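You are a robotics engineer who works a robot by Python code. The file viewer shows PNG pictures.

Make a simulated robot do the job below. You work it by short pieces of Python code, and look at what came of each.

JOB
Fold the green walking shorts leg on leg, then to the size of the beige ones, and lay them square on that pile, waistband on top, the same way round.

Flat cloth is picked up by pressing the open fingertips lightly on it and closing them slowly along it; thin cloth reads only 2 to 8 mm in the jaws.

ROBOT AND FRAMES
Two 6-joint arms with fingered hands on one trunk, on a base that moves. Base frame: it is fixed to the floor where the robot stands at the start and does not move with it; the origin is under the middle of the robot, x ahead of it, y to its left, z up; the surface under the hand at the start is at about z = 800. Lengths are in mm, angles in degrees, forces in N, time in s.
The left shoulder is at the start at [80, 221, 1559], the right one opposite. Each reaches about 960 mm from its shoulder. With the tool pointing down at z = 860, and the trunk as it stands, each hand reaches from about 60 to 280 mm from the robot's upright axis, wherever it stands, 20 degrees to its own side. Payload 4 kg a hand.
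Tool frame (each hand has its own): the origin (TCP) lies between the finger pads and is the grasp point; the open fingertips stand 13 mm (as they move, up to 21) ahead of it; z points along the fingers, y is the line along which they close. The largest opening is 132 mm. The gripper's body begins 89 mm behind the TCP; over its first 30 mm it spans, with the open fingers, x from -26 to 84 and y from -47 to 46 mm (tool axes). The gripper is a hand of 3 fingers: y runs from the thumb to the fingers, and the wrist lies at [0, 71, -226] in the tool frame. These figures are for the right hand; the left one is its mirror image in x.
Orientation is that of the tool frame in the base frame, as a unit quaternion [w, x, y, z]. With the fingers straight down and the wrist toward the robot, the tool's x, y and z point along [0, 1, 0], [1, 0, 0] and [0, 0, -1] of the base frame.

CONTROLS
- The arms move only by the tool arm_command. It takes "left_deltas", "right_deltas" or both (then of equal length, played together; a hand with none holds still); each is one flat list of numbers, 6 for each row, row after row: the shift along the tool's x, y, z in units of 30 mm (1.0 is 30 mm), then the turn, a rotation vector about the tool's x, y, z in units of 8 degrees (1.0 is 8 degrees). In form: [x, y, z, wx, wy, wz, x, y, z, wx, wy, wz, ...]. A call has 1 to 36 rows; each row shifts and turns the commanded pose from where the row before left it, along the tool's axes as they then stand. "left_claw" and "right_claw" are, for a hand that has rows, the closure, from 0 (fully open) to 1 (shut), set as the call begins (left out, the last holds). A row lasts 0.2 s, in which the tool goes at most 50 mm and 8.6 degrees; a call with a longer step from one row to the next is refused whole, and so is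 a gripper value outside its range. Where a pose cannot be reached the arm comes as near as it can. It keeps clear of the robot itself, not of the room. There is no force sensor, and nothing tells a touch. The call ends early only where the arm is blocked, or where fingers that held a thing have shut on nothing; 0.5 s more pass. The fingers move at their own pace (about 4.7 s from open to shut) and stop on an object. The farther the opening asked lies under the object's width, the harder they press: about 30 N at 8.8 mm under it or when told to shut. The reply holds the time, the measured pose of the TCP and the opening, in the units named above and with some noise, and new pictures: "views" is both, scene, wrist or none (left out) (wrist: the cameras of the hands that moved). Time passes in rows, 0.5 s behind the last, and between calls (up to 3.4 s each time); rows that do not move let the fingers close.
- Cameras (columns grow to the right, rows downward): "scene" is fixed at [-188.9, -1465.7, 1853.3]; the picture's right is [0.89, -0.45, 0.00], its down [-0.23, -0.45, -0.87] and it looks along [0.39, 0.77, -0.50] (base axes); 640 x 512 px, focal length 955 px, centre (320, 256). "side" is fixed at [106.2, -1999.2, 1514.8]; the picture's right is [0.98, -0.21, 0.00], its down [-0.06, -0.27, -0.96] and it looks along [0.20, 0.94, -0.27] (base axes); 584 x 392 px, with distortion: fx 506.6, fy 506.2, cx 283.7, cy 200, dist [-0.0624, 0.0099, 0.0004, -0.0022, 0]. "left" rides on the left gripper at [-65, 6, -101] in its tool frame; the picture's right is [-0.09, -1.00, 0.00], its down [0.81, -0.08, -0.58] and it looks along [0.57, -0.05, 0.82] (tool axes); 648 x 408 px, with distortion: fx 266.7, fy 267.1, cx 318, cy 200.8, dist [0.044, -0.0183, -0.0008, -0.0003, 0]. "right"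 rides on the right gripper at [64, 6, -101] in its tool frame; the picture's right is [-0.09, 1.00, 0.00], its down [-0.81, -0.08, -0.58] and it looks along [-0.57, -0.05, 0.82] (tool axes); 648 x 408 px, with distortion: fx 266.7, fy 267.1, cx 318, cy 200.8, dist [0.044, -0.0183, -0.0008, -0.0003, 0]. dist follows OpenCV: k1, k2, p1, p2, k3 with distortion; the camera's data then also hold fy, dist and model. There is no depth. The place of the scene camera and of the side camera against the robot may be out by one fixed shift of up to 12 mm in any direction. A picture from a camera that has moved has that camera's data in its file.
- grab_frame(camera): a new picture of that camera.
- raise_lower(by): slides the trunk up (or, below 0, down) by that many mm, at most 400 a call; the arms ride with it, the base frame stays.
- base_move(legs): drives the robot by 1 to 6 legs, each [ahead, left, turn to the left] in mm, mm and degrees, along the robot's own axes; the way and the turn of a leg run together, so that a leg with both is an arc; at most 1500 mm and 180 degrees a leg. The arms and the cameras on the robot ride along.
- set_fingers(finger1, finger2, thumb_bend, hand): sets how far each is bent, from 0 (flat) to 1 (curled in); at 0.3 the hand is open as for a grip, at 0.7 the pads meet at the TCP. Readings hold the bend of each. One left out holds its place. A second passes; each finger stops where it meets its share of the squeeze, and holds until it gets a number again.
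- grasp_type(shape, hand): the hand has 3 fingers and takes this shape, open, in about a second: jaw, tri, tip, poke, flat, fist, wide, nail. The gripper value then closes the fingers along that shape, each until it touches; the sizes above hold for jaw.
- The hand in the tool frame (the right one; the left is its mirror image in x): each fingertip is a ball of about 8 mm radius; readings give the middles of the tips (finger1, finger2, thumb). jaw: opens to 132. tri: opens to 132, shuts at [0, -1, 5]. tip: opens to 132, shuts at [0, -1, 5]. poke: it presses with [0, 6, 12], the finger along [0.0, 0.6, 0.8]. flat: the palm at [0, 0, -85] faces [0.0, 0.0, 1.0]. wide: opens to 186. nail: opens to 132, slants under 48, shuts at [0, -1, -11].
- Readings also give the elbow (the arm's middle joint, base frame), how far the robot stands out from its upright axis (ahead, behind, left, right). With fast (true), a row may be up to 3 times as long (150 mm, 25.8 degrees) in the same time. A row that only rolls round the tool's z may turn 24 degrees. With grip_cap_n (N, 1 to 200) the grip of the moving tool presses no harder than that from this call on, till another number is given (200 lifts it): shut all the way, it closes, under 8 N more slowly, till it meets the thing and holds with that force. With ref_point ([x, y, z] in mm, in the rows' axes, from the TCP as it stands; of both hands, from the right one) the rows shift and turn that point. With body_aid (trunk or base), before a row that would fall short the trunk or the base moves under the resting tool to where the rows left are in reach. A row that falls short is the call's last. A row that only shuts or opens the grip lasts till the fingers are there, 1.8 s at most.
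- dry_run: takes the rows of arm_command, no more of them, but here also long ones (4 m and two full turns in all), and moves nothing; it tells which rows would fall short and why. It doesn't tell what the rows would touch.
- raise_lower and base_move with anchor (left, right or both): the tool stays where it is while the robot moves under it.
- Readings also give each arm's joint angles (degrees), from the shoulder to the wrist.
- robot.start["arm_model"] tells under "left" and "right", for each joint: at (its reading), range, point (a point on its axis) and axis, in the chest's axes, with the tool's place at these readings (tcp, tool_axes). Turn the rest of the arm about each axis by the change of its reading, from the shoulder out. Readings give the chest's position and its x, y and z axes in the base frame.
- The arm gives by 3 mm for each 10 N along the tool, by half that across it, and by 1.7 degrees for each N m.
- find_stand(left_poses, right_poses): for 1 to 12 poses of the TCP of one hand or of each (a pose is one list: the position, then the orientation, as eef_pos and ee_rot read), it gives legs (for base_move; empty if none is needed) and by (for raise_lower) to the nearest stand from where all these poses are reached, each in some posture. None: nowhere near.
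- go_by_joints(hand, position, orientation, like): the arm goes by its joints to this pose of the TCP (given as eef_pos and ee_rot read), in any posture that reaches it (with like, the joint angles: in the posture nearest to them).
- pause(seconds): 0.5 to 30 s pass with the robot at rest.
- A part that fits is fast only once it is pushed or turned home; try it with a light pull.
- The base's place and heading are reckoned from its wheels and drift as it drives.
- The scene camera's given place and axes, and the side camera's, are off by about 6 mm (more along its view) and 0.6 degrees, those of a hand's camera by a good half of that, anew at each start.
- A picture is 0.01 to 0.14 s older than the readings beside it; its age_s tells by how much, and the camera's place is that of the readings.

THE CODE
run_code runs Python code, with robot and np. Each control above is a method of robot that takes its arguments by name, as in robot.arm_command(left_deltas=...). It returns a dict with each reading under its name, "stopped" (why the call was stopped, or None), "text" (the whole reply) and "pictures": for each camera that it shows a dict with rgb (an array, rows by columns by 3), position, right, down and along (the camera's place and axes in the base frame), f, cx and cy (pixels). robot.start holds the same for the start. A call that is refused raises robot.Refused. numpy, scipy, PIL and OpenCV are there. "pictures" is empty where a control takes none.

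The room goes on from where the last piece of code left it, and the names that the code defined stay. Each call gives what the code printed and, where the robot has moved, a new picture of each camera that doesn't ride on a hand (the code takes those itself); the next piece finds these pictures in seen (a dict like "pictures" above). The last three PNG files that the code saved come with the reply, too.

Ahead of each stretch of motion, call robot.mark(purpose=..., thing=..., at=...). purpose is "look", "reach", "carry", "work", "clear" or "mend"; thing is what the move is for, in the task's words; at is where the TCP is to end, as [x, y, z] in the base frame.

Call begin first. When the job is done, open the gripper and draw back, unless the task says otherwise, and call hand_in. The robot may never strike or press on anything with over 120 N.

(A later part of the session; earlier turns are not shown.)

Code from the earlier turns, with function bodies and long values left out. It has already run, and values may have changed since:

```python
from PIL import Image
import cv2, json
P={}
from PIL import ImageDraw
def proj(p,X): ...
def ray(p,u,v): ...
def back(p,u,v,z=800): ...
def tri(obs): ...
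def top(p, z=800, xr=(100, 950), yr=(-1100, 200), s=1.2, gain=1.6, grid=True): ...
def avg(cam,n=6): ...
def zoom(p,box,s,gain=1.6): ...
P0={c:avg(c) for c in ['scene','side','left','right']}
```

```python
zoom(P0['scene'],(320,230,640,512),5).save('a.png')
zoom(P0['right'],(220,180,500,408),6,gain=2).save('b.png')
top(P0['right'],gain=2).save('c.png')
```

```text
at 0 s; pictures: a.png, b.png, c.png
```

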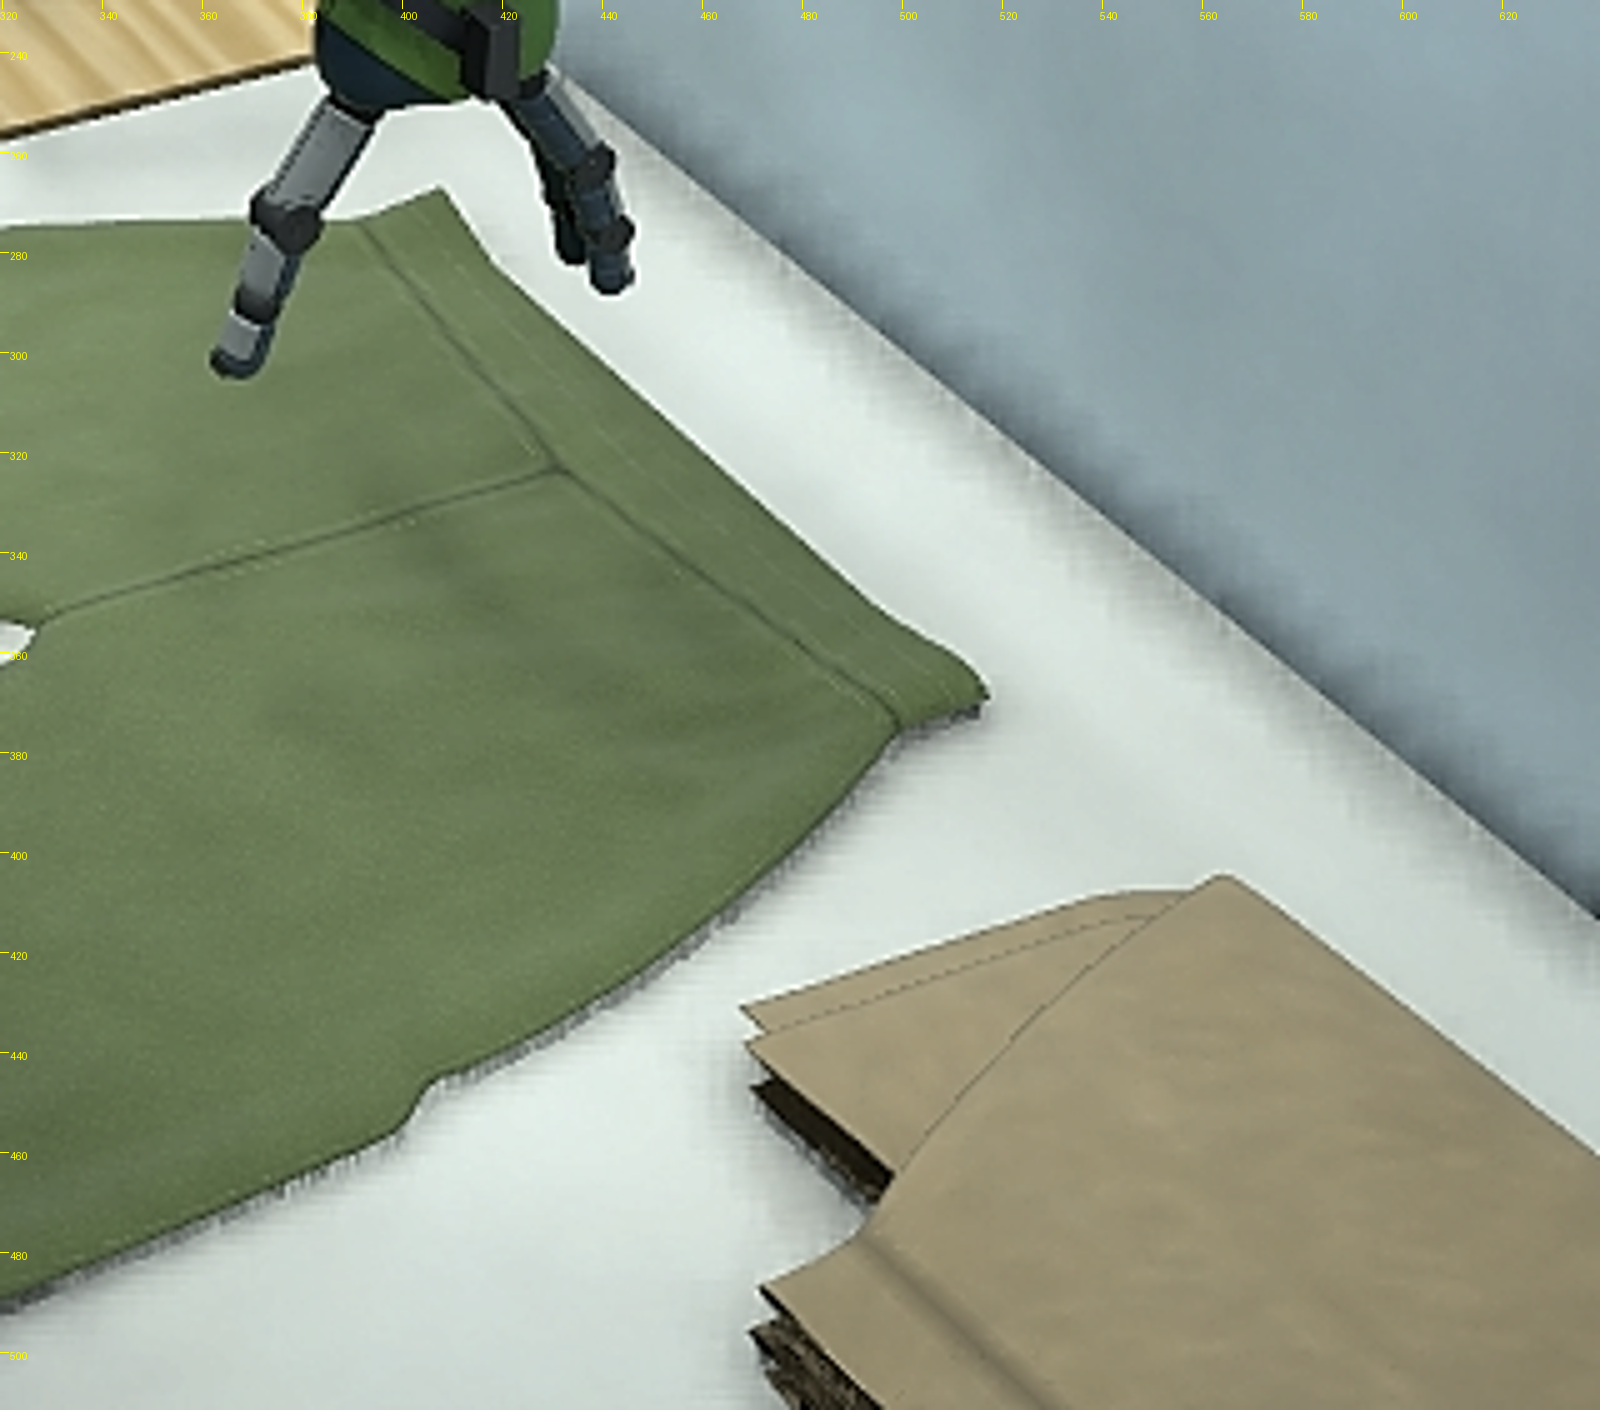

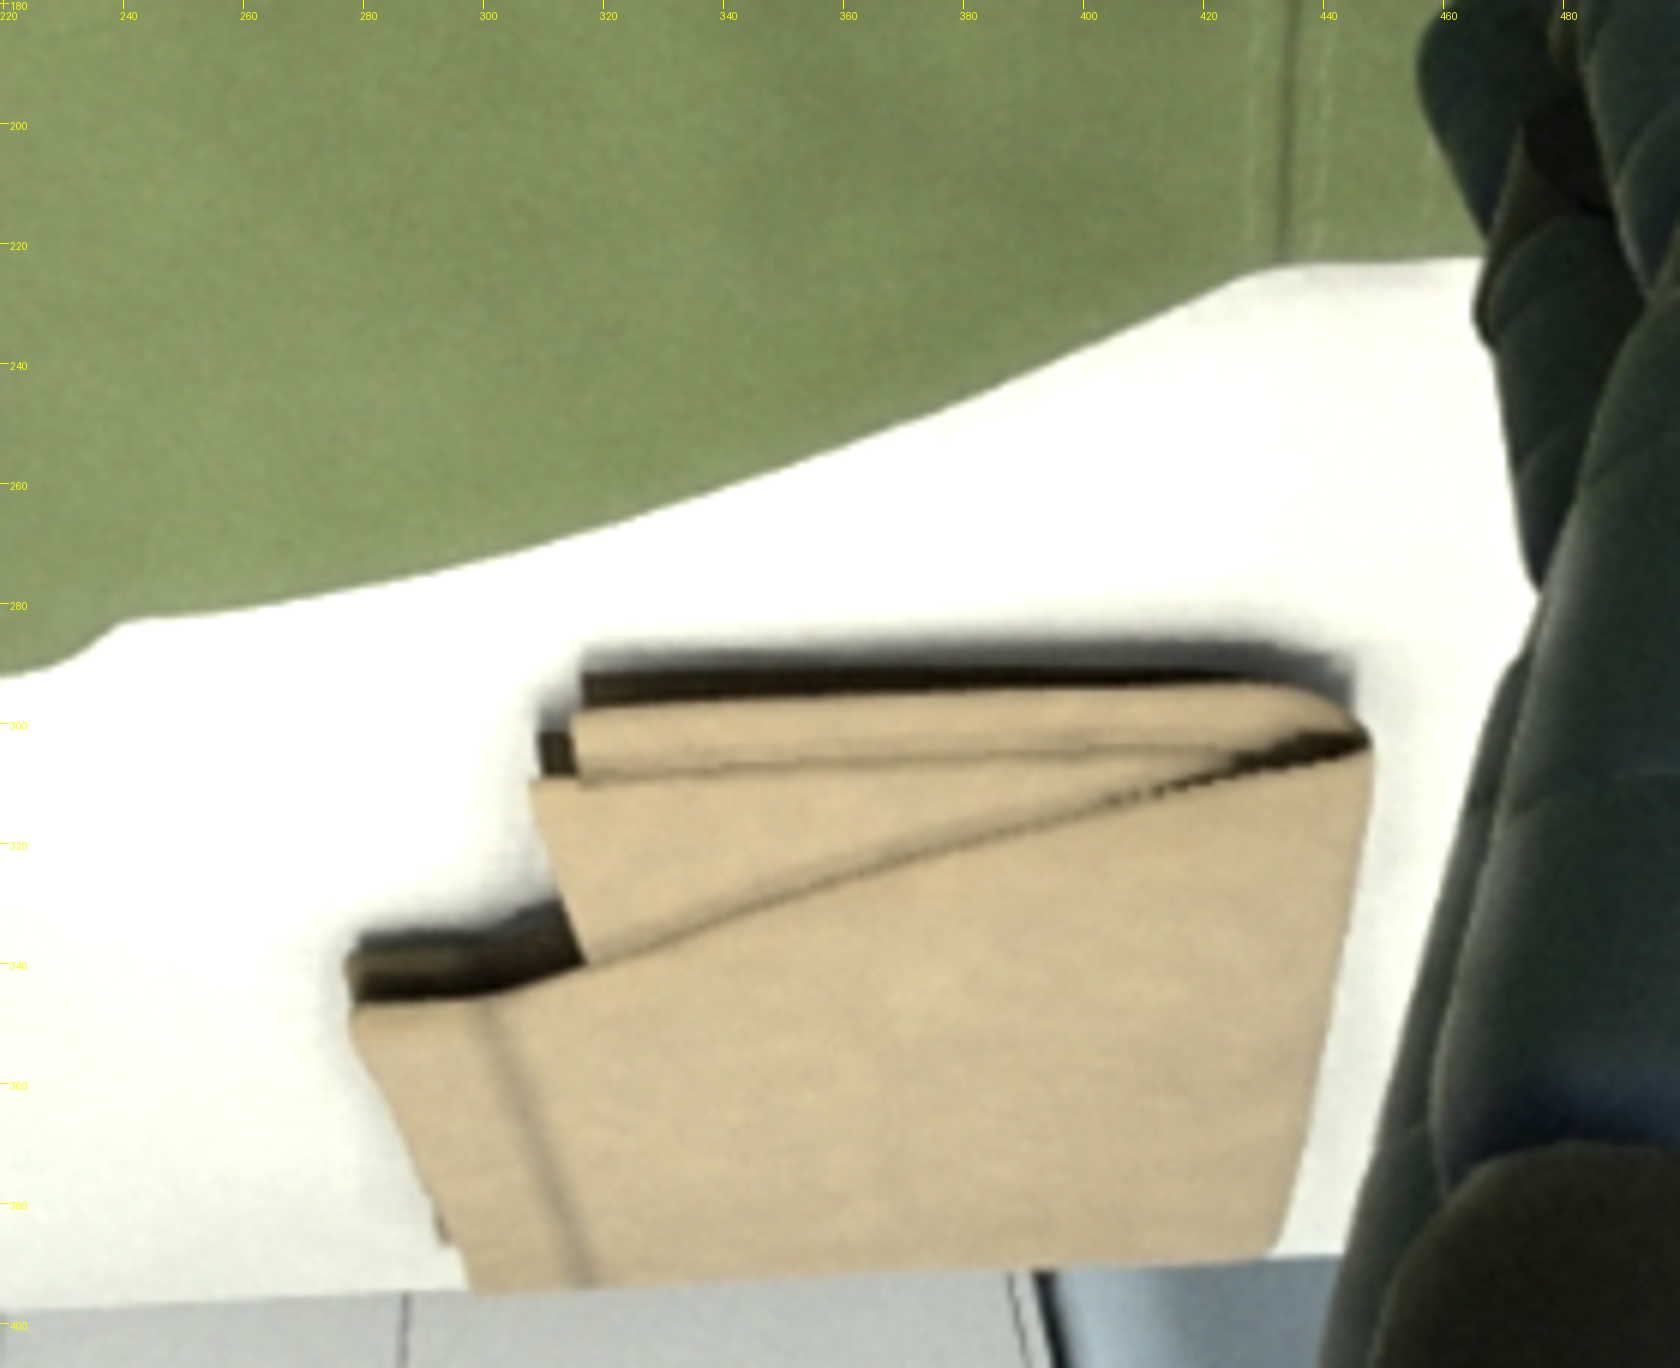

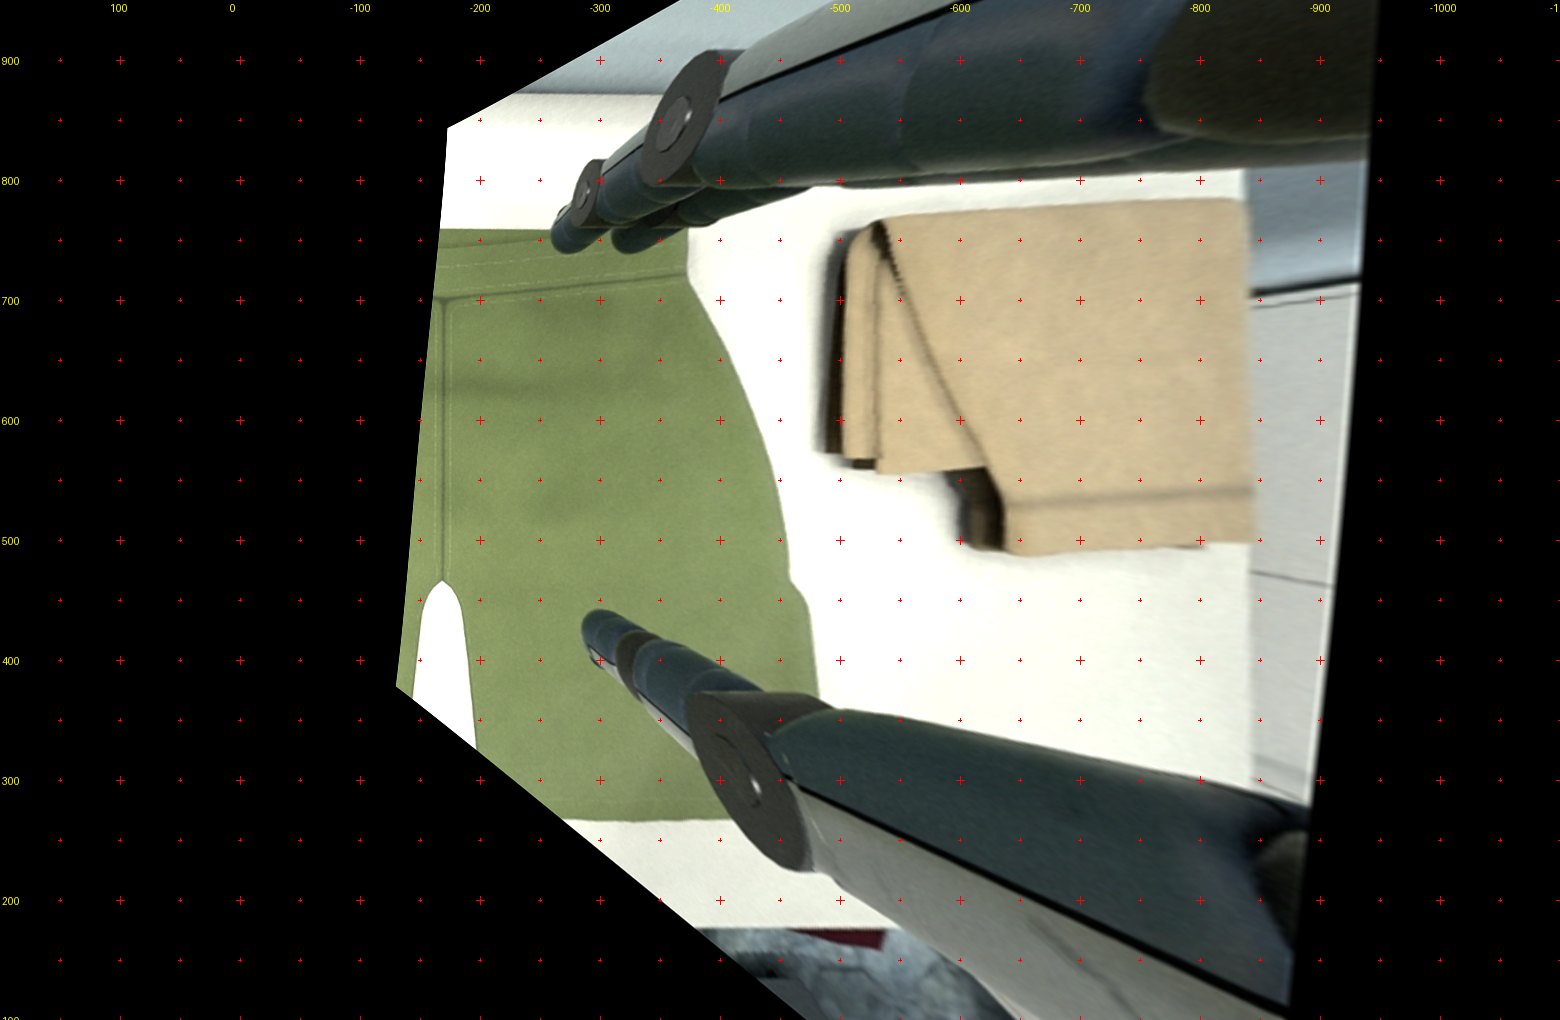

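```python
from scipy.optimize import least_squares
from scipy.spatial.transform import Rotation as Rot
def h(x,y,s): return (x/s-.5,y/s-.5)
OBS={
'crotch':dict(scene=(327.1,355.1),right=h(283,97,2),side=(280.7,239.2)),
'junc':dict(scene=(431.5,322.9),right=h(888,38,2)),
'wseamR':dict(scene=(499.5,375.1),right=(432.8,223.8)),
'wR':dict(scene=(517.5,368.7),side=(368.5,250.8)),
'wL':dict(scene=(407.5,266.9),side=(336.5,215.7)),
'notch':dict(scene=(406.1,445.5),right=(239.8,283.5)),
'p_hema':dict(scene=(467.5,430.7),right=(314.8,298.5)),
'p_hemb':dict(scene=(468.3,438.5),right=(307.8,309.7)),
'p_w':dict(scene=(471.5,486.9),right=(277.8,347.8),side=(317.5,280)),
'p_wlow':dict(scene=(469.1,495.9),right=(277,339.2)),
'p_f':dict(scene=(564.5,404.5),right=(448.2,304.8),side=(382,261.7)),
'p_seam':dict(scene=(491.9,477.1),right=(299.8,346.7)),
'p_w2':dict(right=(298.2,395.3),side=(338.3,309.2)),
'p_f2':dict(right=(431.5,388.7),side=(419.5,294.2)),
'tNL':dict(scene=(126.8,306.2),side=(202.3,218)),
'Lo':dict(scene=(176.2,296.5),side=(225.7,216.2)),
'Li':dict(scene=(226.8,372.2),side=(231.8,239.3)),
'Ri':dict(scene=(240.2,393.5),side=(234.3,246.2)),
'Ro':dict(scene=(308.8,492.8),side=(242.5,276.2)),
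'tw1':dict(scene=h(868,628,3),left=h(515,502,2)),
'tw2':dict(scene=h(433,559,3),left=h(820,731,2)),
'wt1':dict(scene=h(597,858,3),left=h(1243,157,2)),
'wt2':dict(scene=h(380,555,3),left=h(843,746,2)),
}
KN=[((525.6,-220.2,939),dict(scene=(366.9,300.9),side=(297.7,209.2))),
    ((674.6,-232.8,937.2),dict(scene=(441.7,284.1),side=(336.2,207.5))),
    ((674.5,-208.4,937.3),dict(scene=(434.5,278.3))),
    ((525.7,220.6,937.2),dict(scene=h(803,606,3)))]
cams=['scene','side','left','right']
def adj(p,q):
    p=dict(p);R=Rot.from_rotvec(np.radians(q[3:6])).as_matrix()
    p['position']=p['position']+q[:3]
    for k in ['right','down','along']: p[k]=R@p[k]
    return p
names=list(OBS)
X0=np.array([tri([(P0[c],*uv) for c,uv in OBS[n].items()])[0] for n in names])
def res(v):
    C={c:adj(P0[c],v[6*i:6*i+6]) for i,c in enumerate(cams)}
    X=v[24:].reshape(-1,3);r=[]
    for n,x in zip(names,X):
        for c,uv in OBS[n].items(): r+=list((proj(C[c],x)[0]-uv)/0.8)
    for x,o in KN:
        for c,uv in o.items(): r+=list((proj(C[c],x)[0]-uv)/0.8)
    for i,c in enumerate(cams):
        sp,sr=(9,.5) if i<2 else (2.5,.3)
        r+=list(v[6*i:6*i+3]/sp)+list(v[6*i+3:6*i+6]/sr)
    zs=[X[names.index(n),2] for n in ['Lo','Li','Ri','Ro','crotch','notch']]
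    r+=list((np.array(zs)-X[names.index('tNL'),2]-4)/3)
    return np.array(r)
s=least_squares(res,np.r_[np.zeros(24),X0.ravel()],loss='soft_l1')
print(s.cost); Q={c:s.x[6*i:6*i+6] for i,c in enumerate(cams)}
for c in cams: print(c,Q[c].round(2))
for n,x in zip(names,s.x[24:].reshape(-1,3)): print(n,x.round(1))
print(np.abs(res(s.x)).round(1))
```

```text
5.799261846384436
scene [-0.31 -0.83  2.21  0.14  0.04  0.32]
side [-2.8   5.38 -2.81 -0.54  0.19  0.25]
left [-0.49  0.68  0.9   0.02  0.12 -0.12]
right [ 2.46 -0.82  0.11 -0.04 -0.12  0.01]
crotch [ 471.2 -169.8  804. ]
junc [ 698.3 -171.9  808.3]
wseamR [ 721.3 -367.8  806.6]
wR [ 759.3 -369.2  808.7]
wL [757.9  16.5 820.7]
notch [ 472.5 -453.8  804.9]
p_hema [ 574.2 -480.   817.5]
p_hemb [ 562.2 -499.9  820.8]
p_w [ 502.2 -596.3  822.5]
p_wlow [ 498.2 -598.3  807.4]
p_f [ 756.2 -502.7  822.5]
p_seam [ 539.9 -594.1  824.2]
p_w2 [ 509.9 -787.5  821.4]
p_f2 [ 768.3 -762.6  827. ]
tNL [186.3 166.7 800.6]
Lo [286.5 150.2 805.2]
Li [ 283.6 -136.4  804.9]
Ri [ 282.8 -203.4  803.4]
Ro [ 282.2 -479.9  804.8]
tw1 [660.4 407.2 803.5]
tw2 [385.7 684.1 805. ]
wt1 [346.9 182.  796.3]
wt2 [350.5 721.8 800.5]
[0.2 0.1 0.  0.  0.  0.2 0.8 0.2 0.2 0.1 0.4 0.3 0.3 0.1 0.  0.  0.1 0.1
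 0.  0.  0.  0.  0.  0.  0.  0.  0.1 0.  0.1 0.  0.2 0.1 0.2 0.1 0.2 0.1
 0.1 0.  0.1 0.1 0.4 0.1 0.4 0.2 0.1 0.2 0.2 0.  0.2 0.1 0.9 0.3 0.9 0.3
 0.  0.  0.1 0.  0.  0.  0.1 0.1 0.2 0.1 0.5 0.  0.  0.2 0.1 0.6 0.1 0.
 0.2 0.1 0.3 0.  0.7 0.4 0.2 0.2 0.6 0.2 0.2 0.1 0.1 0.1 0.  0.1 0.  0.
 0.4 0.4 0.1 0.2 0.  0.1 0.  0.1 0.3 1.1 0.4 0.2 0.  0.4 0.  0.7 0.  0.1
 0.  0.  0.  0.1 0.2 0.3 0.1 0.6 0.3 0.6 0.3 1.1 0.4 0.5 0.2 0.3 0.4 0.1
 0.4 0.4 1.  0.3 0.  0.1 0.4 0.  0.2 0.1 0.4 0.1 0.2 0.1]
at 0 s; pictures: none, as the robot has not moved
```

```python
def fix(p,c): return adj(p,Q[c])
C0={c:fix(P0[c],c) for c in cams}
S,D=C0['scene'],C0['side']
print('leg foot scene',back(S,180,436,0).round(), 'leg2 ray',[back(S,232,500,z).round() for z in (0,300,600,760)])
print('side leg foot',back(D,253,359,0).round(),back(D,333,348,0).round())
print('table corners',back(D,222.2,340.5).round(),back(D,465.7,312.5).round(),back(D,351.5,209.2).round())
print('wall/table',back(S,640,413).round(),back(S,440,253).round())
zoom(P0['side'],(60,0,480,392),4,gain=2.2).save('a.png')
zoom(P0['scene'],(0,230,330,512),4,gain=2.5).save('b.png')
top(S,z=804,xr=(150,900),yr=(-750,200),s=1.6,gain=1.5).save('c.png')
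```

```text
leg foot scene [409. 656.   0.] leg2 ray [array([447., 345.,   0.]), array([344.,  52., 300.]), array([ 241., -241.,  600.]), array([ 186., -397.,  760.])]
side leg foot [407. 237.   0.] [837. 248.   0.]
table corners [ 181. -846.  800.] [ 872. -849.  800.] [876. 155. 800.]
wall/table [ 878. -558.  800.] [873.  66. 800.]
at 0 s; pictures: a.png, b.png, c.png
```

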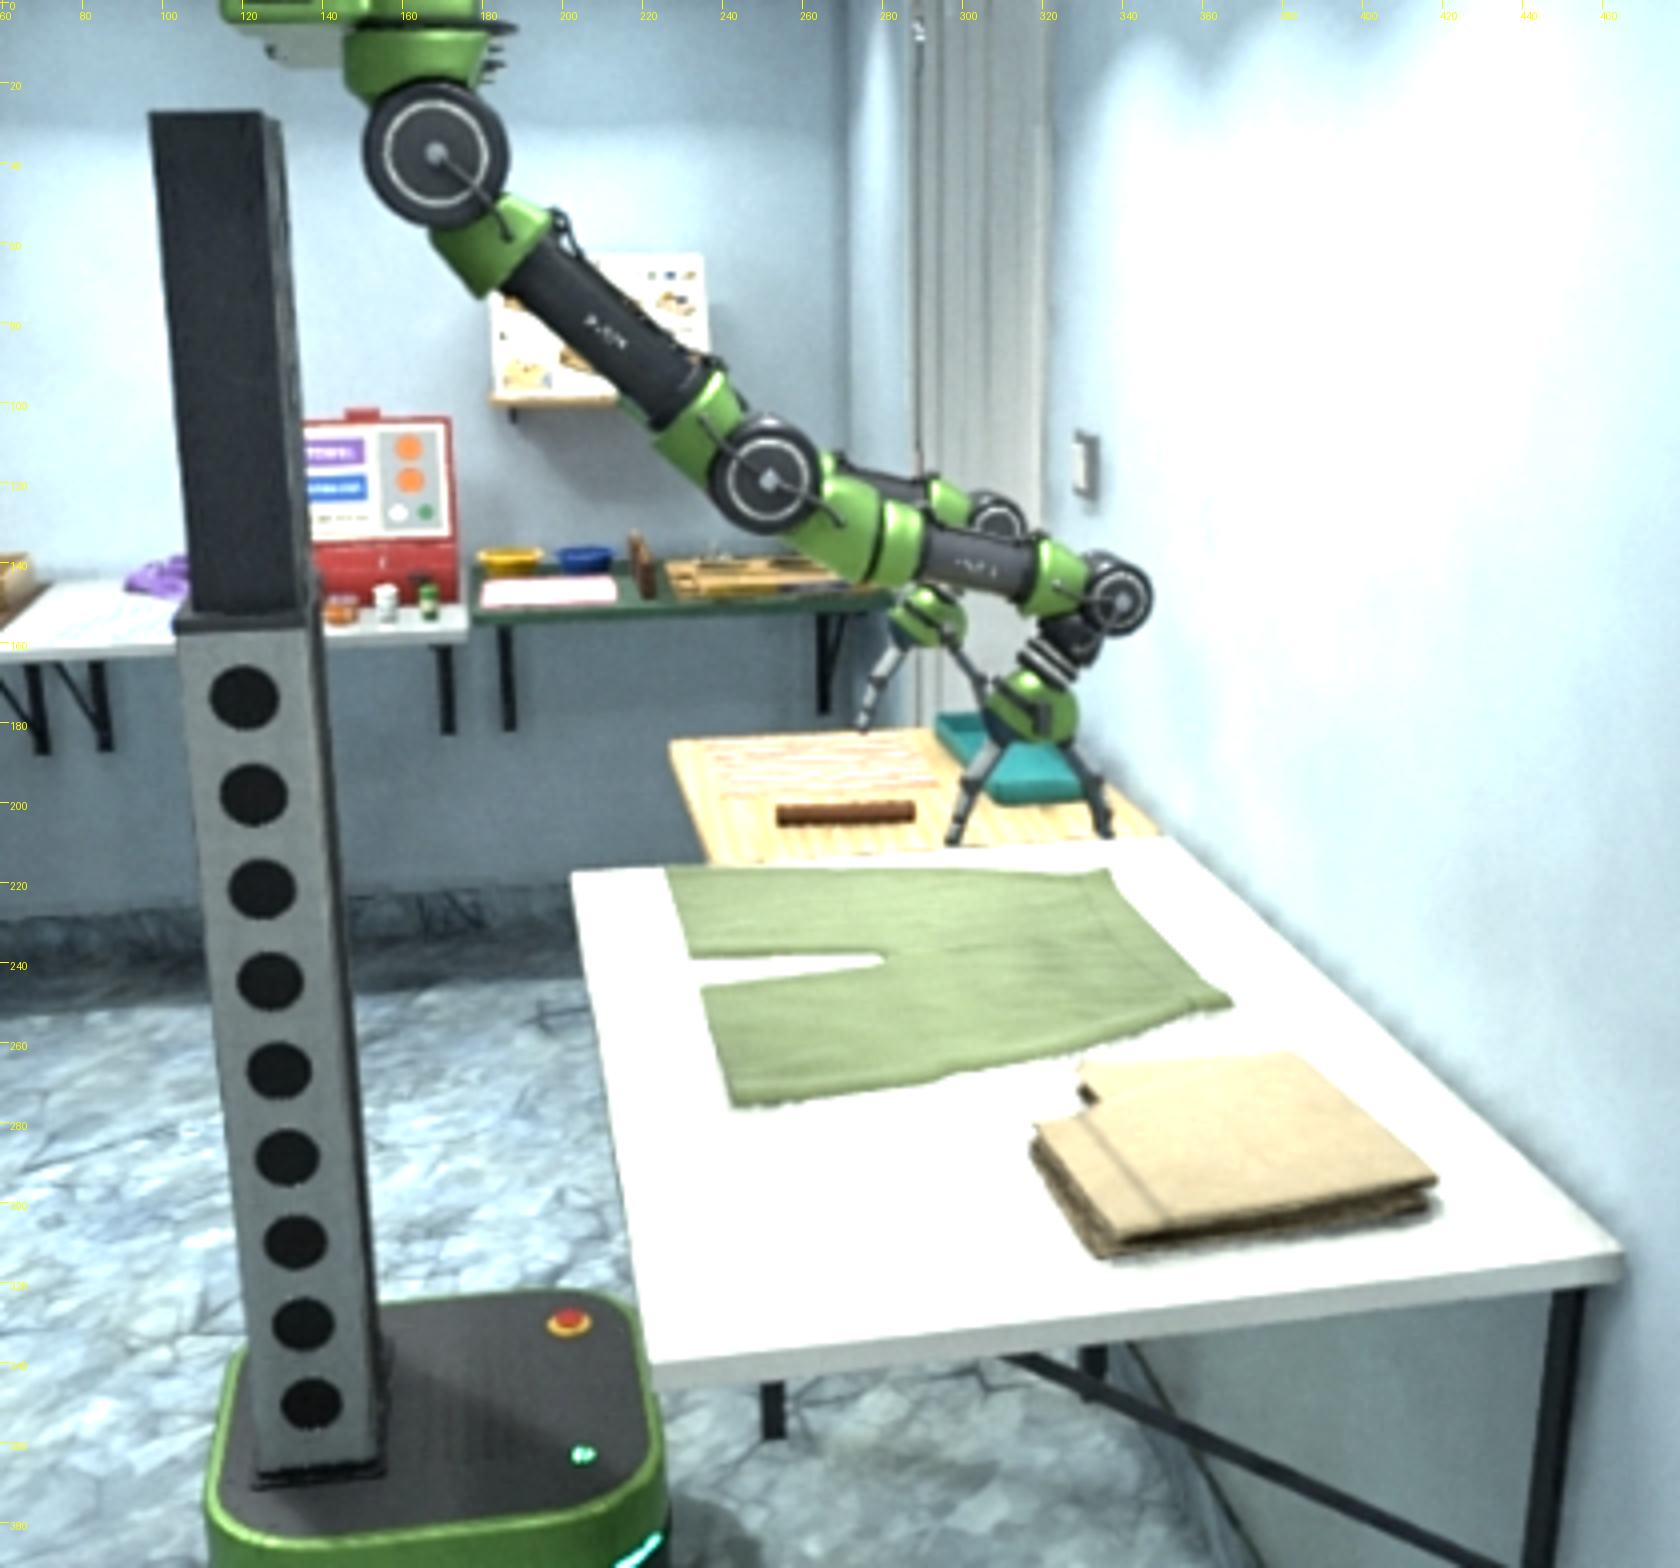

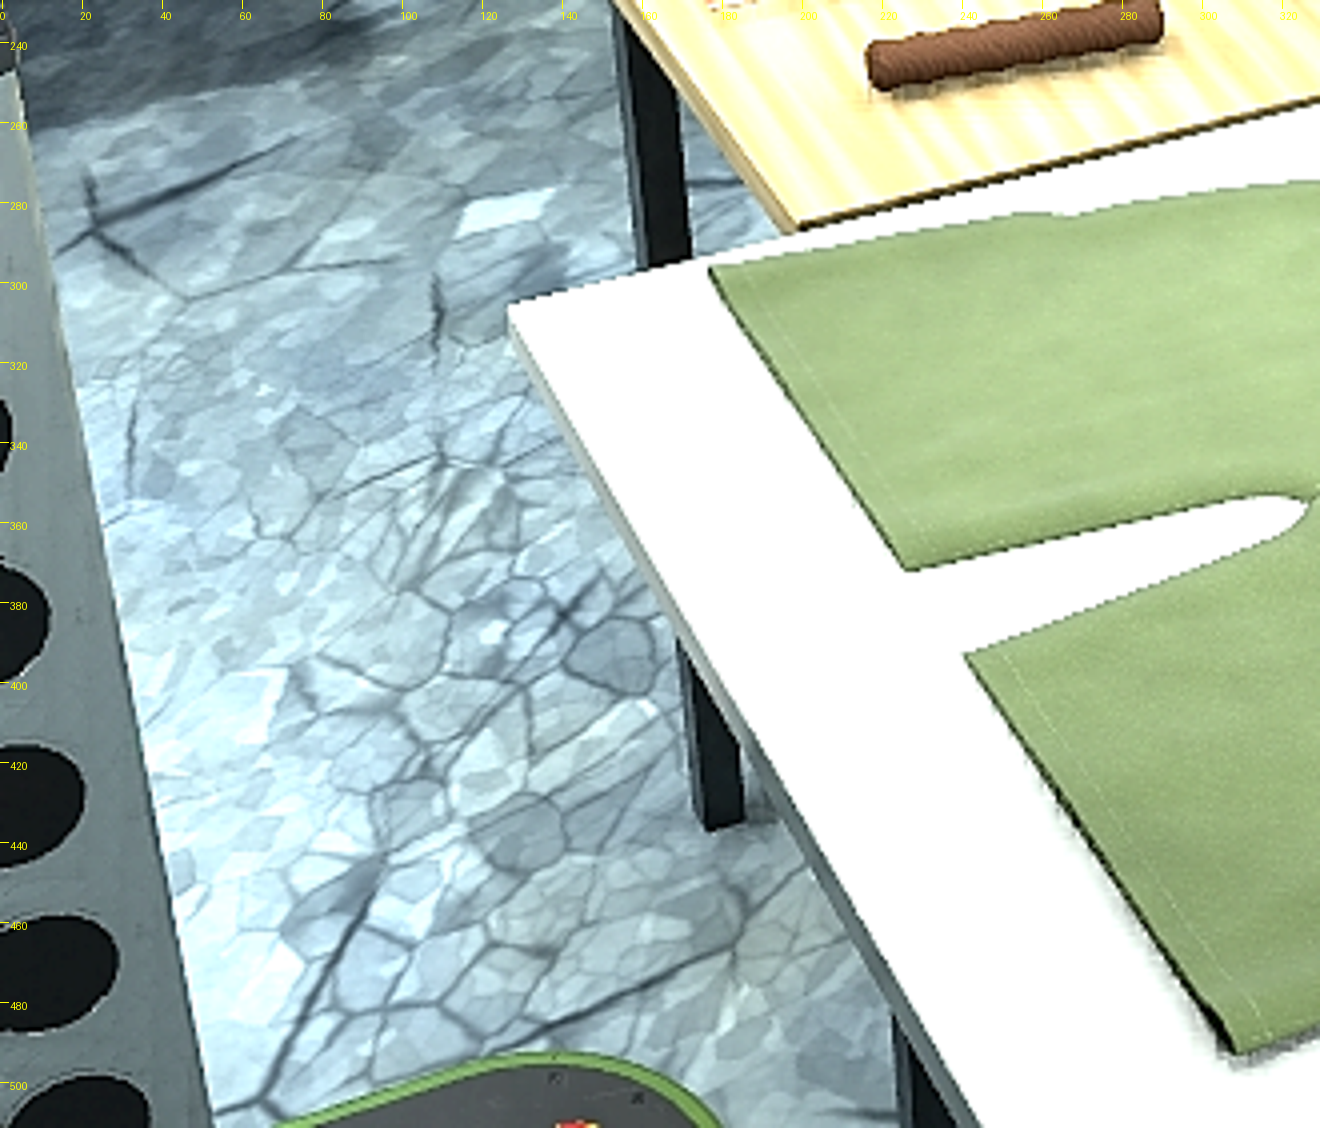

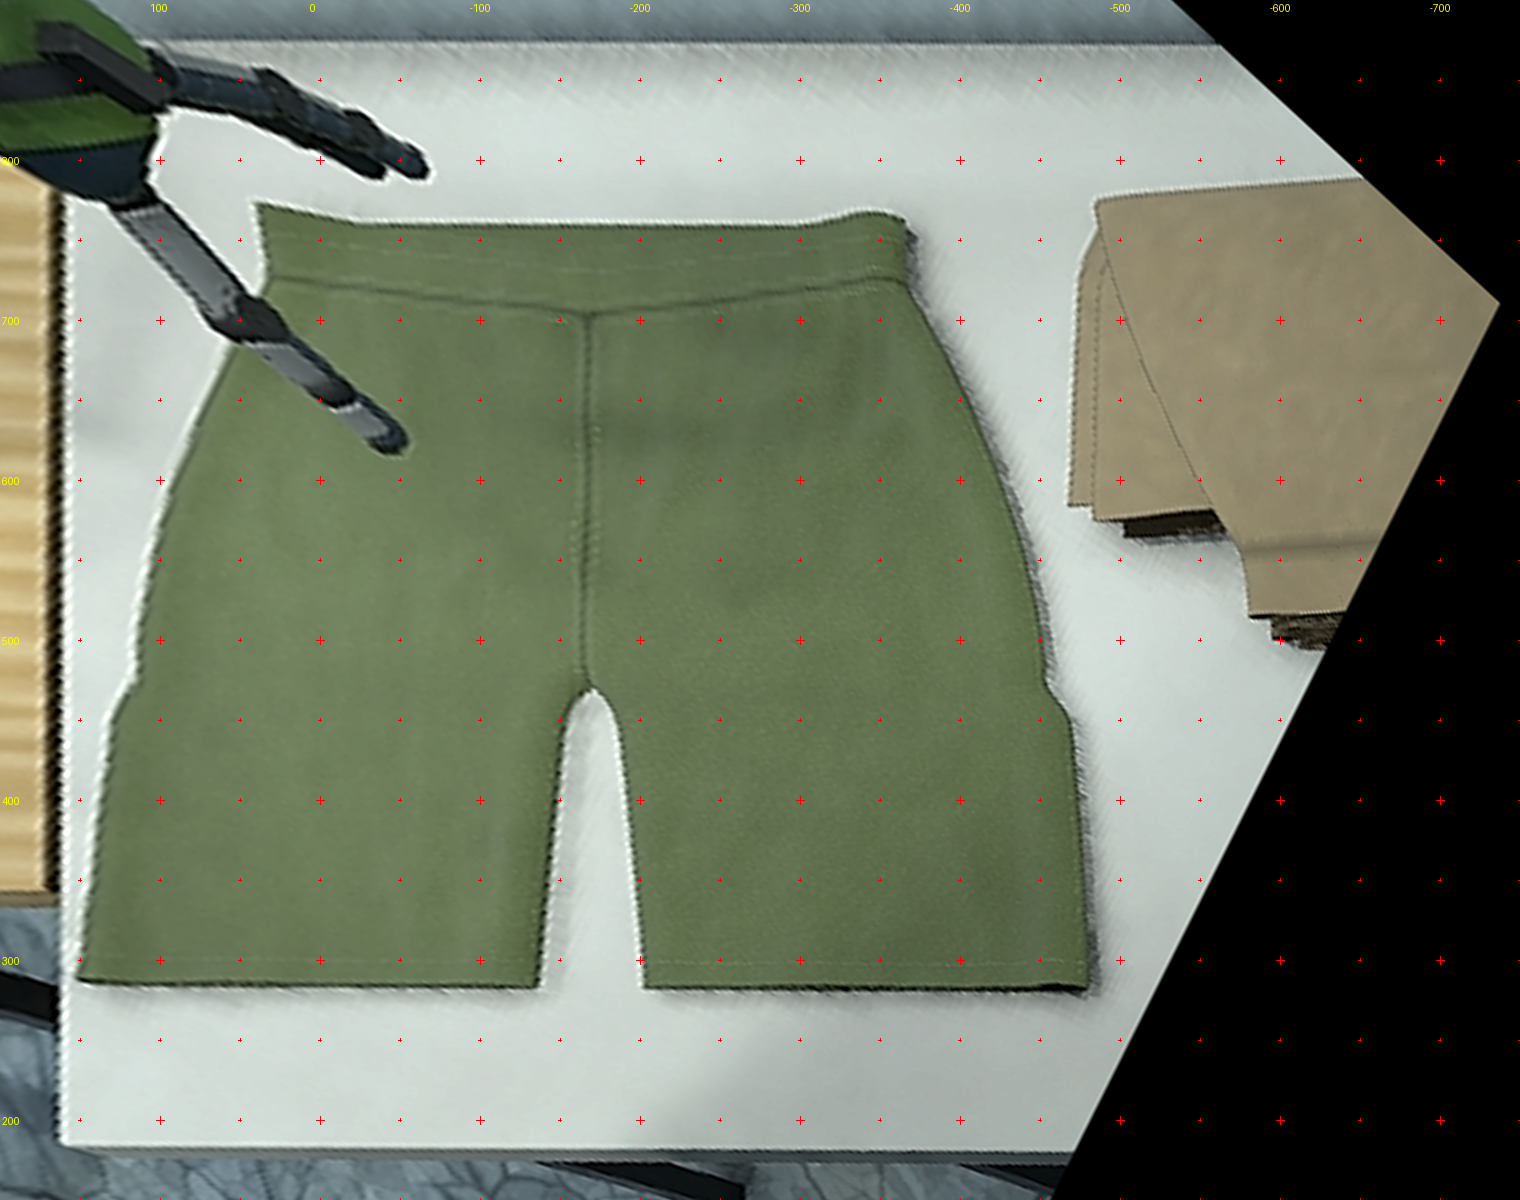

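```python
AM=robot.start['arm_model']
IDX=[0,1,3,4,5,6]
def rv(v): 
    th=np.linalg.norm(v)
    if th<1e-12: return np.eye(3)
    k=v/th;K=np.array([[0,-k[2],k[1]],[k[2],0,-k[0]],[-k[1],k[0],0]])
    return np.eye(3)+np.sin(th)*K+(1-np.cos(th))*K@K
def Rz(a): return rv(np.radians([0,0,a]))
def Rx(a): return rv(np.radians([a,0,0]))
def Ry(a): return rv(np.radians([0,a,0]))
MOD={s:dict(at=np.array(AM[s]['at'])[IDX],pt=np.array(AM[s]['point'])[IDX],ax=np.array([np.array(a)/np.linalg.norm(a) for a in np.array(AM[s]['axis'])[IDX]]),
     rg=np.array(AM[s]['range'])[IDX],tcp=np.array(AM[s]['tcp']),R=np.array(AM[s]['tool_axes']).T) for s in ['left','right']}
def fk(s,q):
    m=MOD[s];R=np.eye(3);t=np.zeros(3);pts=[];axs=[]
    for i in range(6):
        p=R@m['pt'][i]+t;a=R@m['ax'][i];pts.append(p);axs.append(a)
        Ri=rv(a*np.radians(q[i]-m['at'][i]));R=Ri@R;t=Ri@(t-p)+p
    return R@m['tcp']+t,R@m['R'],np.array(pts),np.array(axs)
def ik_all(s,p,R):
    # chest frame, analytic
    m=MOD[s];sh=m['pt'][1];el=m['pt'][2];wr=m['pt'][4]
    wt=m['R'].T@(wr-m['tcp']); W=p+R@wt
    L1=np.linalg.norm(el-sh);L2=np.linalg.norm(wr-el)
    d=W-sh;pan=np.degrees(np.arctan2(d[1],d[0]));r=np.hypot(d[0],d[1]);Ld=np.linalg.norm(d)
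    c=(Ld**2-L1**2-L2**2)/(2*L1*L2)
    if abs(c)>1: return []
    bend=np.arccos(c);e1=np.arctan2(d[2],r)-np.arctan2(L2*np.sin(bend),L1+L2*np.cos(bend))
    e10=np.arctan2((el-sh)[2],(el-sh)[0]);b0=np.arctan2((wr-el)[2],(wr-el)[0])-e10
    q=m['at'].copy();q[0]+=pan*np.sign(m['ax'][0][2]);q[1]+=np.degrees(e1-e10);q[2]+=np.degrees(bend-b0)
    _,Rc,pts,axs=fk(s,q)
    a7=R@(m['R'].T@m['ax'][5]);sg=-1 if s=='left' else 1
    f=axs[3]*sg;hd=a7*sg;h0=axs[5]*sg
    ang=np.degrees(np.arccos(np.clip(f@hd,-1,1)));a0=np.degrees(np.arccos(f@h0));out=[]
    for flip in (0,1):
        qq=q.copy();qq[4]=m['at'][4]+a0+(ang if flip else -ang)
        _,_,_,ax2=fk(s,qq);hh=ax2[5]*sg
        u=hh-f*(hh@f);v=hd-f*(hd@f)
        qq[3]+=np.degrees(np.arctan2(np.cross(u,v)@axs[3],u@v))
        _,R3,_,ax3=fk(s,qq)
        qq[5]+=np.degrees(Rot.from_matrix(R@R3.T).as_rotvec()@ax3[5])
        out.append(qq)
    return out
def margin(s,q): rg=MOD[s]['rg'];return np.minimum(q-rg[:,0],rg[:,1]-q)
def chest(st):
    x,y,hd,z=st;R=Rz(hd);return np.array([x,y,z])+R@np.array([5.6,0,0]),R
def ikw(s,p,R,st):
    c,Rc=chest(st);return ik_all(s,Rc.T@(np.array(p,float)-c),Rc.T@R)
def links(s,q,st):
    c,Rc=chest(st);p,R,pts,_=fk(s,q)
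    body=p+R@np.array([0,0,-110]);cam=p+R@np.array([64 if s=='right' else -64,6,-101])
    L=np.array([pts[1],pts[2],pts[4],body,p,cam])
    return L@Rc.T+c
RD=np.array([[0,1,0],[1,0,0],[0,0,-1.]]).T
def ori(yaw,tx=0,ty=0): return Rx(tx)@Ry(ty)@Rz(yaw)@RD   # yaw: heading of the tool's y (thumb->fingers)
st0=(0,0,0,1558.6)
for s in ['left','right']:
    print(s,[q.round(1) for q in ikw(s,robot.start[s+'_eef_pos'],RD,st0)])
    for yaw in (-135,-90,-45,45,90,135,180):
        qs=ikw(s,[500,100,810],ori(yaw),(0,0,0,1350))
        print(yaw,[q.round() for q in qs], [np.round(np.linalg.norm(links(s,q,(0,0,0,1350))[4]-[500,100,810]),1) for q in qs])
```

```text
left [array([  -0. ,   40.4,   33.2,    0. , -113.8,    0. ]), array([  -0. ,   40.4,   33.2, -180. ,  113.8, -180. ])]
-135 [array([ -25.,    4.,  101.,  -37.,  -90., -115.]), array([-25.,   4., 101., 143.,  90.,  65.])] [np.float64(0.3), np.float64(0.4)]
-90 [array([ -25.,   13.,   91.,  -40., -116.,  -80.]), array([-25.,  13.,  91., 140., 116., 100.])] [np.float64(0.4), np.float64(0.4)]
-45 [array([ -20.,   19.,   82.,  -23., -136.,  -37.]), array([-20.,  19.,  82., 157., 136., 143.])] [np.float64(0.3), np.float64(0.3)]
45 [array([  -9.,   15.,   88.,   38., -123.,   69.]), array([  -9.,   15.,   88., -142.,  123., -111.])] [np.float64(0.0), np.float64(0.1)]
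90 [array([ -7.,   7.,  98.,  40., -97., 105.]), array([  -7.,    7.,   98., -140.,   97.,  -75.])] [np.float64(0.1), np.float64(0.1)]
135 [array([-11.,  -0., 106.,  22., -73., 146.]), array([ -11.,   -0.,  106., -158.,   73.,  -34.])] [np.float64(0.0), np.float64(0.1)]
180 [array([ -19.,   -1.,  108.,  -13.,  -69., -160.]), array([-19.,  -1., 108., 167.,  69.,  20.])] [np.float64(0.2), np.float64(0.3)]
right [array([  -0. ,   40.4,   33.5,    0. , -114. ,    0. ]), array([  -0. ,   40.4,   33.5, -180. ,  114. ,  180. ])]
-135 [array([-36.,  12.,  91.,   6., -64., 171.]), array([ -36.,   12.,   91., -174.,   64.,   -9.])] [np.float64(0.6), np.float64(0.7)]
-90 [array([-31.,  17.,  85.,  34., -80., 121.]), array([ -31.,   17.,   85., -146.,   80.,  -59.])] [np.float64(0.5), np.float64(0.5)]
-45 [array([ -30.,   26.,   71.,   40., -105.,   83.]), array([ -30.,   26.,   71., -140.,  105.,  -97.])] [np.float64(0.5), np.float64(0.5)]
45 [array([ -38.,   37.,   53.,   -5., -129.,   -9.]), array([-38.,  37.,  53., 175., 129., 171.])] [np.float64(0.8), np.float64(0.8)]
90 [array([ -43.,   32.,   62.,  -32., -119.,  -57.]), array([-43.,  32.,  62., 148., 119., 123.])] [np.float64(0.9), np.float64(1.0)]
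135 [array([-45.,  23.,  76., -40., -97., -96.]), array([-45.,  23.,  76., 140.,  97.,  84.])] [np.float64(0.9), np.float64(1.0)]
180 [array([ -43.,   15.,   88.,  -27.,  -73., -136.]), array([-43.,  15.,  88., 153.,  73.,  44.])] [np.float64(0.8), np.float64(0.9)]
at 0 s; pictures: none, as the robot has not moved
```

```python
import itertools,time
def segd(a,b,c,d):
    t=np.linspace(0,1,9)[:,None];A=a+t*(b-a);B=c+t*(d-c)
    return np.min(np.linalg.norm(A[:,None]-B[None],axis=2))
RAD=[65,55,50,25,25]
def segs(L): return [(L[0],L[1]),(L[1],L[2]),(L[2],L[3]),(L[3],L[4]),(L[3],L[5])]
def gap(La,Lb):
    return min(segd(*a,*b)-ra-rb for a,ra in zip(segs(La),RAD) for b,rb in zip(segs(Lb),RAD))
def evalpath(PL,PR,st,verbose=False,full=True):
    mm=1e9;g=1e9;wall=1e9;el=1e9
    for (pl,Rl),(pr,Rr) in zip(PL,PR):
        a=ikw('left',pl,Rl,st);b=ikw('right',pr,Rr,st)
        if not a or not b:
            if verbose: print('unreachable',pl,pr,bool(a),bool(b));continue
            return None
        ql,qr=a[0],b[0]
        m=min(margin('left',ql).min(),margin('right',qr).min(),ql[2]-15,qr[2]-15);mm=min(mm,m)
        if mm<0 and not verbose: return None
        La,Lb=links('left',ql,st),links('right',qr,st)
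        gg=gap(La,Lb);g=min(g,gg)
        w=875-max(La[2,0]+55,Lb[2,0]+55,La[5,0]+25,Lb[5,0]+25,La[3,0]+50,Lb[3,0]+50);wall=min(wall,w)
        e=min(La[1,2],Lb[1,2])-65-800;el=min(el,e)
        if verbose: print(np.round(pl),ql.round(),np.round(pr),qr.round(),'m %.0f gap %.0f wall %.0f elbow %.0f'%(m,gg,w,e))
    return mm,g,wall,el
YC=-168
def arc1(x,r,yaw,tl0=0,tl1=30,n=5,hs=0.92):
    out=[]
    for f in np.linspace(0,1,n):
        a=np.pi*f
        out.append((np.array([x,YC-r*np.cos(a),815+hs*r*np.sin(a)]),ori(yaw,tx=tl0+(-tl1-tl0)*f)))
    return out
t0=time.time();R_=[]
for hemhand in ['left','right']:
  for yl,yr in itertools.product((90,-90),(90,-90)):
    best=[]
    H=arc1(310,295,yl if hemhand=='left' else yr);W=arc1(735,185,yr if hemhand=='left' else yl)
    PL,PR=(H,W) if hemhand=='left' else (W,H)
    sg=1 if hemhand=='left' else -1
    for x in (0,100):
      for dy in (0,120,240):
        for hd in (0,20,40):
          for z in (1300,1400,1500):
            st=(x,YC-sg*dy,sg*hd,z);e=evalpath(PL,PR,st)
            if e: best.append((min(e[0]*3,e[1]),st,np.round(e)))
    best.sort(key=lambda b:-b[0]);print(hemhand,yl,yr,best[:3],round(time.time()-t0))
```

```text
left 90 90 [] 0
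left 90 -90 [] 0
left -90 90 [] 0
left -90 -90 [] 0
right 90 90 [] 1
right 90 -90 [] 1
right -90 90 [] 1
right -90 -90 [] 1
at 0 s; pictures: none, as the robot has not moved
```

```python
for yl,yr in [(90,-90),(-90,90),(180,180)]:
    print(yl,yr)
    H=arc1(310,295,yl);W=arc1(735,185,yr)
    evalpath(H,W,(80,-300,20,1450),verbose=True)
```

```text
90 -90
[ 310. -463.  815.] [-75.   3.  87.  26. -58. 137.] [ 735. -353.  815.] [ 14.  21.  63.  40. -81.  91.] m 32 gap 17 wall 51 elbow 213
[ 310. -377. 1007.] [-63.  -6. 127.  33. -86. 141.] [ 735. -299.  935.] [  4.  23.  81.  31. -94. 111.] m 20 gap -8 wall 51 elbow 209
[ 310. -168. 1086.] [ -14.  -12.  146.   67. -117.  126.] [ 735. -168.  985.] [-11.  35.  70.  21. -92. 124.] m -2 gap 138 wall 51 elbow 211
unreachable [ 310.           40.59650045 1006.90878041] [735.         -37.18524548 935.34957416] True False
unreachable [310. 127. 815.] [735.  17. 815.] True False
-90 90
[ 310. -463.  815.] [ -84.   24.   58.  -18. -118.  -30.] [ 735. -353.  815.] [ -1.  28.  51. -37. -95. -67.] m -3 gap 61 wall 85 elbow 258
[ 310. -377. 1007.] [ -77.   11.  111.  -31. -146.  -56.] [ 735. -299.  935.] [  -9.   32.   63.  -45. -115.  -74.] m -31 gap -65 wall 85 elbow 225
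[ 310. -168. 1086.] [ -46.   -3.  146.  -43. -146.  -99.] [ 735. -168.  985.] [ -21.   59.   20.  -43. -115.  -54.] m -31 gap 56 wall 85 elbow 209
unreachable [ 310.           40.59650045 1006.90878041] [735.         -37.18524548 935.34957416] True False
unreachable [310. 127. 815.] [735.  17. 815.] True False
180 180
[ 310. -463.  815.] [ -88.    7.   82.  -38.  -75. -106.] [ 735. -353.  815.] [   4.   11.   77.  -14.  -50. -158.] m 14 gap -9 wall 90 elbow 218
[ 310. -377. 1007.] [ -81.   -3.  127.  -31.  -95. -127.] [ 735. -299.  935.] [  -6.   16.   89.  -23.  -72. -156.] m 16 gap -39 wall 90 elbow 209
[ 310. -168. 1086.] [ -36.  -22.  157.    1.  -93. -158.] [ 735. -168.  985.] [ -21.   32.   73.  -35.  -81. -147.] m -10 gap 103 wall 90 elbow 223
unreachable [ 310.           40.59650045 1006.90878041] [735.         -37.18524548 935.34957416] True False
unreachable [310. 127. 815.] [735.  17. 815.] True False
at 0 s; pictures: none, as the robot has not moved
```

```python
def colx(st):
    x,y,hd,z=st
    return max((np.array([x,y,0])+Rz(hd)@np.array([a,b,0]))[0] for a in (-200,-60) for b in (-75,75))
rng=np.random.default_rng(0)
t0=time.time()
for hemhand in ['left','right']:
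  for yl,yr in [(90,-90),(-90,90),(90,90),(-90,-90)]:
   for tl in (0,30):
    best=[]
    H=arc1(310,295,yl if hemhand=='left' else yr,tl1=tl,hs=.88);W=arc1(735,185,yr if hemhand=='left' else yl,tl1=tl,hs=.88)
    PL,PR=(H,W) if hemhand=='left' else (W,H)
    PL,PR=PL[::-1],PR[::-1]
    sg=1 if hemhand=='left' else -1
    for k in range(2500):
        st=(rng.uniform(0,220),YC-sg*rng.uniform(-100,400),sg*rng.uniform(0,75),rng.uniform(1200,1585))
        if colx(st)>150: continue
        e=evalpath(PL,PR,st)
        if e: best.append((round(min(e[0]*3,e[1])),np.round(st).tolist(),np.round(e).tolist()))
    best.sort(key=lambda b:-b[0]);print(hemhand,yl,yr,tl,best[:2],round(time.time()-t0))
```

```text
left 90 -90 0 [(-39, [130.0, -201.0, 36.0, 1553.0], [3.0, -39.0, 51.0, 312.0]), (-39, [143.0, -169.0, 24.0, 1542.0], [4.0, -39.0, 51.0, 307.0])] 3
left 90 -90 30 [(-77, [69.0, -102.0, 33.0, 1443.0], [0.0, -77.0, 51.0, 202.0]), (-91, [48.0, -106.0, 30.0, 1435.0], [0.0, -91.0, 51.0, 194.0])] 4
left -90 90 0 [] 6
left -90 90 30 [] 7
left 90 90 0 [] 9
left 90 90 30 [] 10
left -90 -90 0 [] 13
left -90 -90 30 [] 16
right 90 -90 0 [(-27, [147.0, -256.0, -31.0, 1464.0], [1.0, -27.0, 51.0, 226.0]), (-36, [106.0, -185.0, -46.0, 1496.0], [1.0, -36.0, 51.0, 254.0])] 22
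right 90 -90 30 [] 26
right -90 90 0 [] 28
right -90 90 30 [] 30
right 90 90 0 [] 32
right 90 90 30 [] 34
right -90 -90 0 [] 38
right -90 -90 30 [] 43
at 0 s; pictures: none, as the robot has not moved
```

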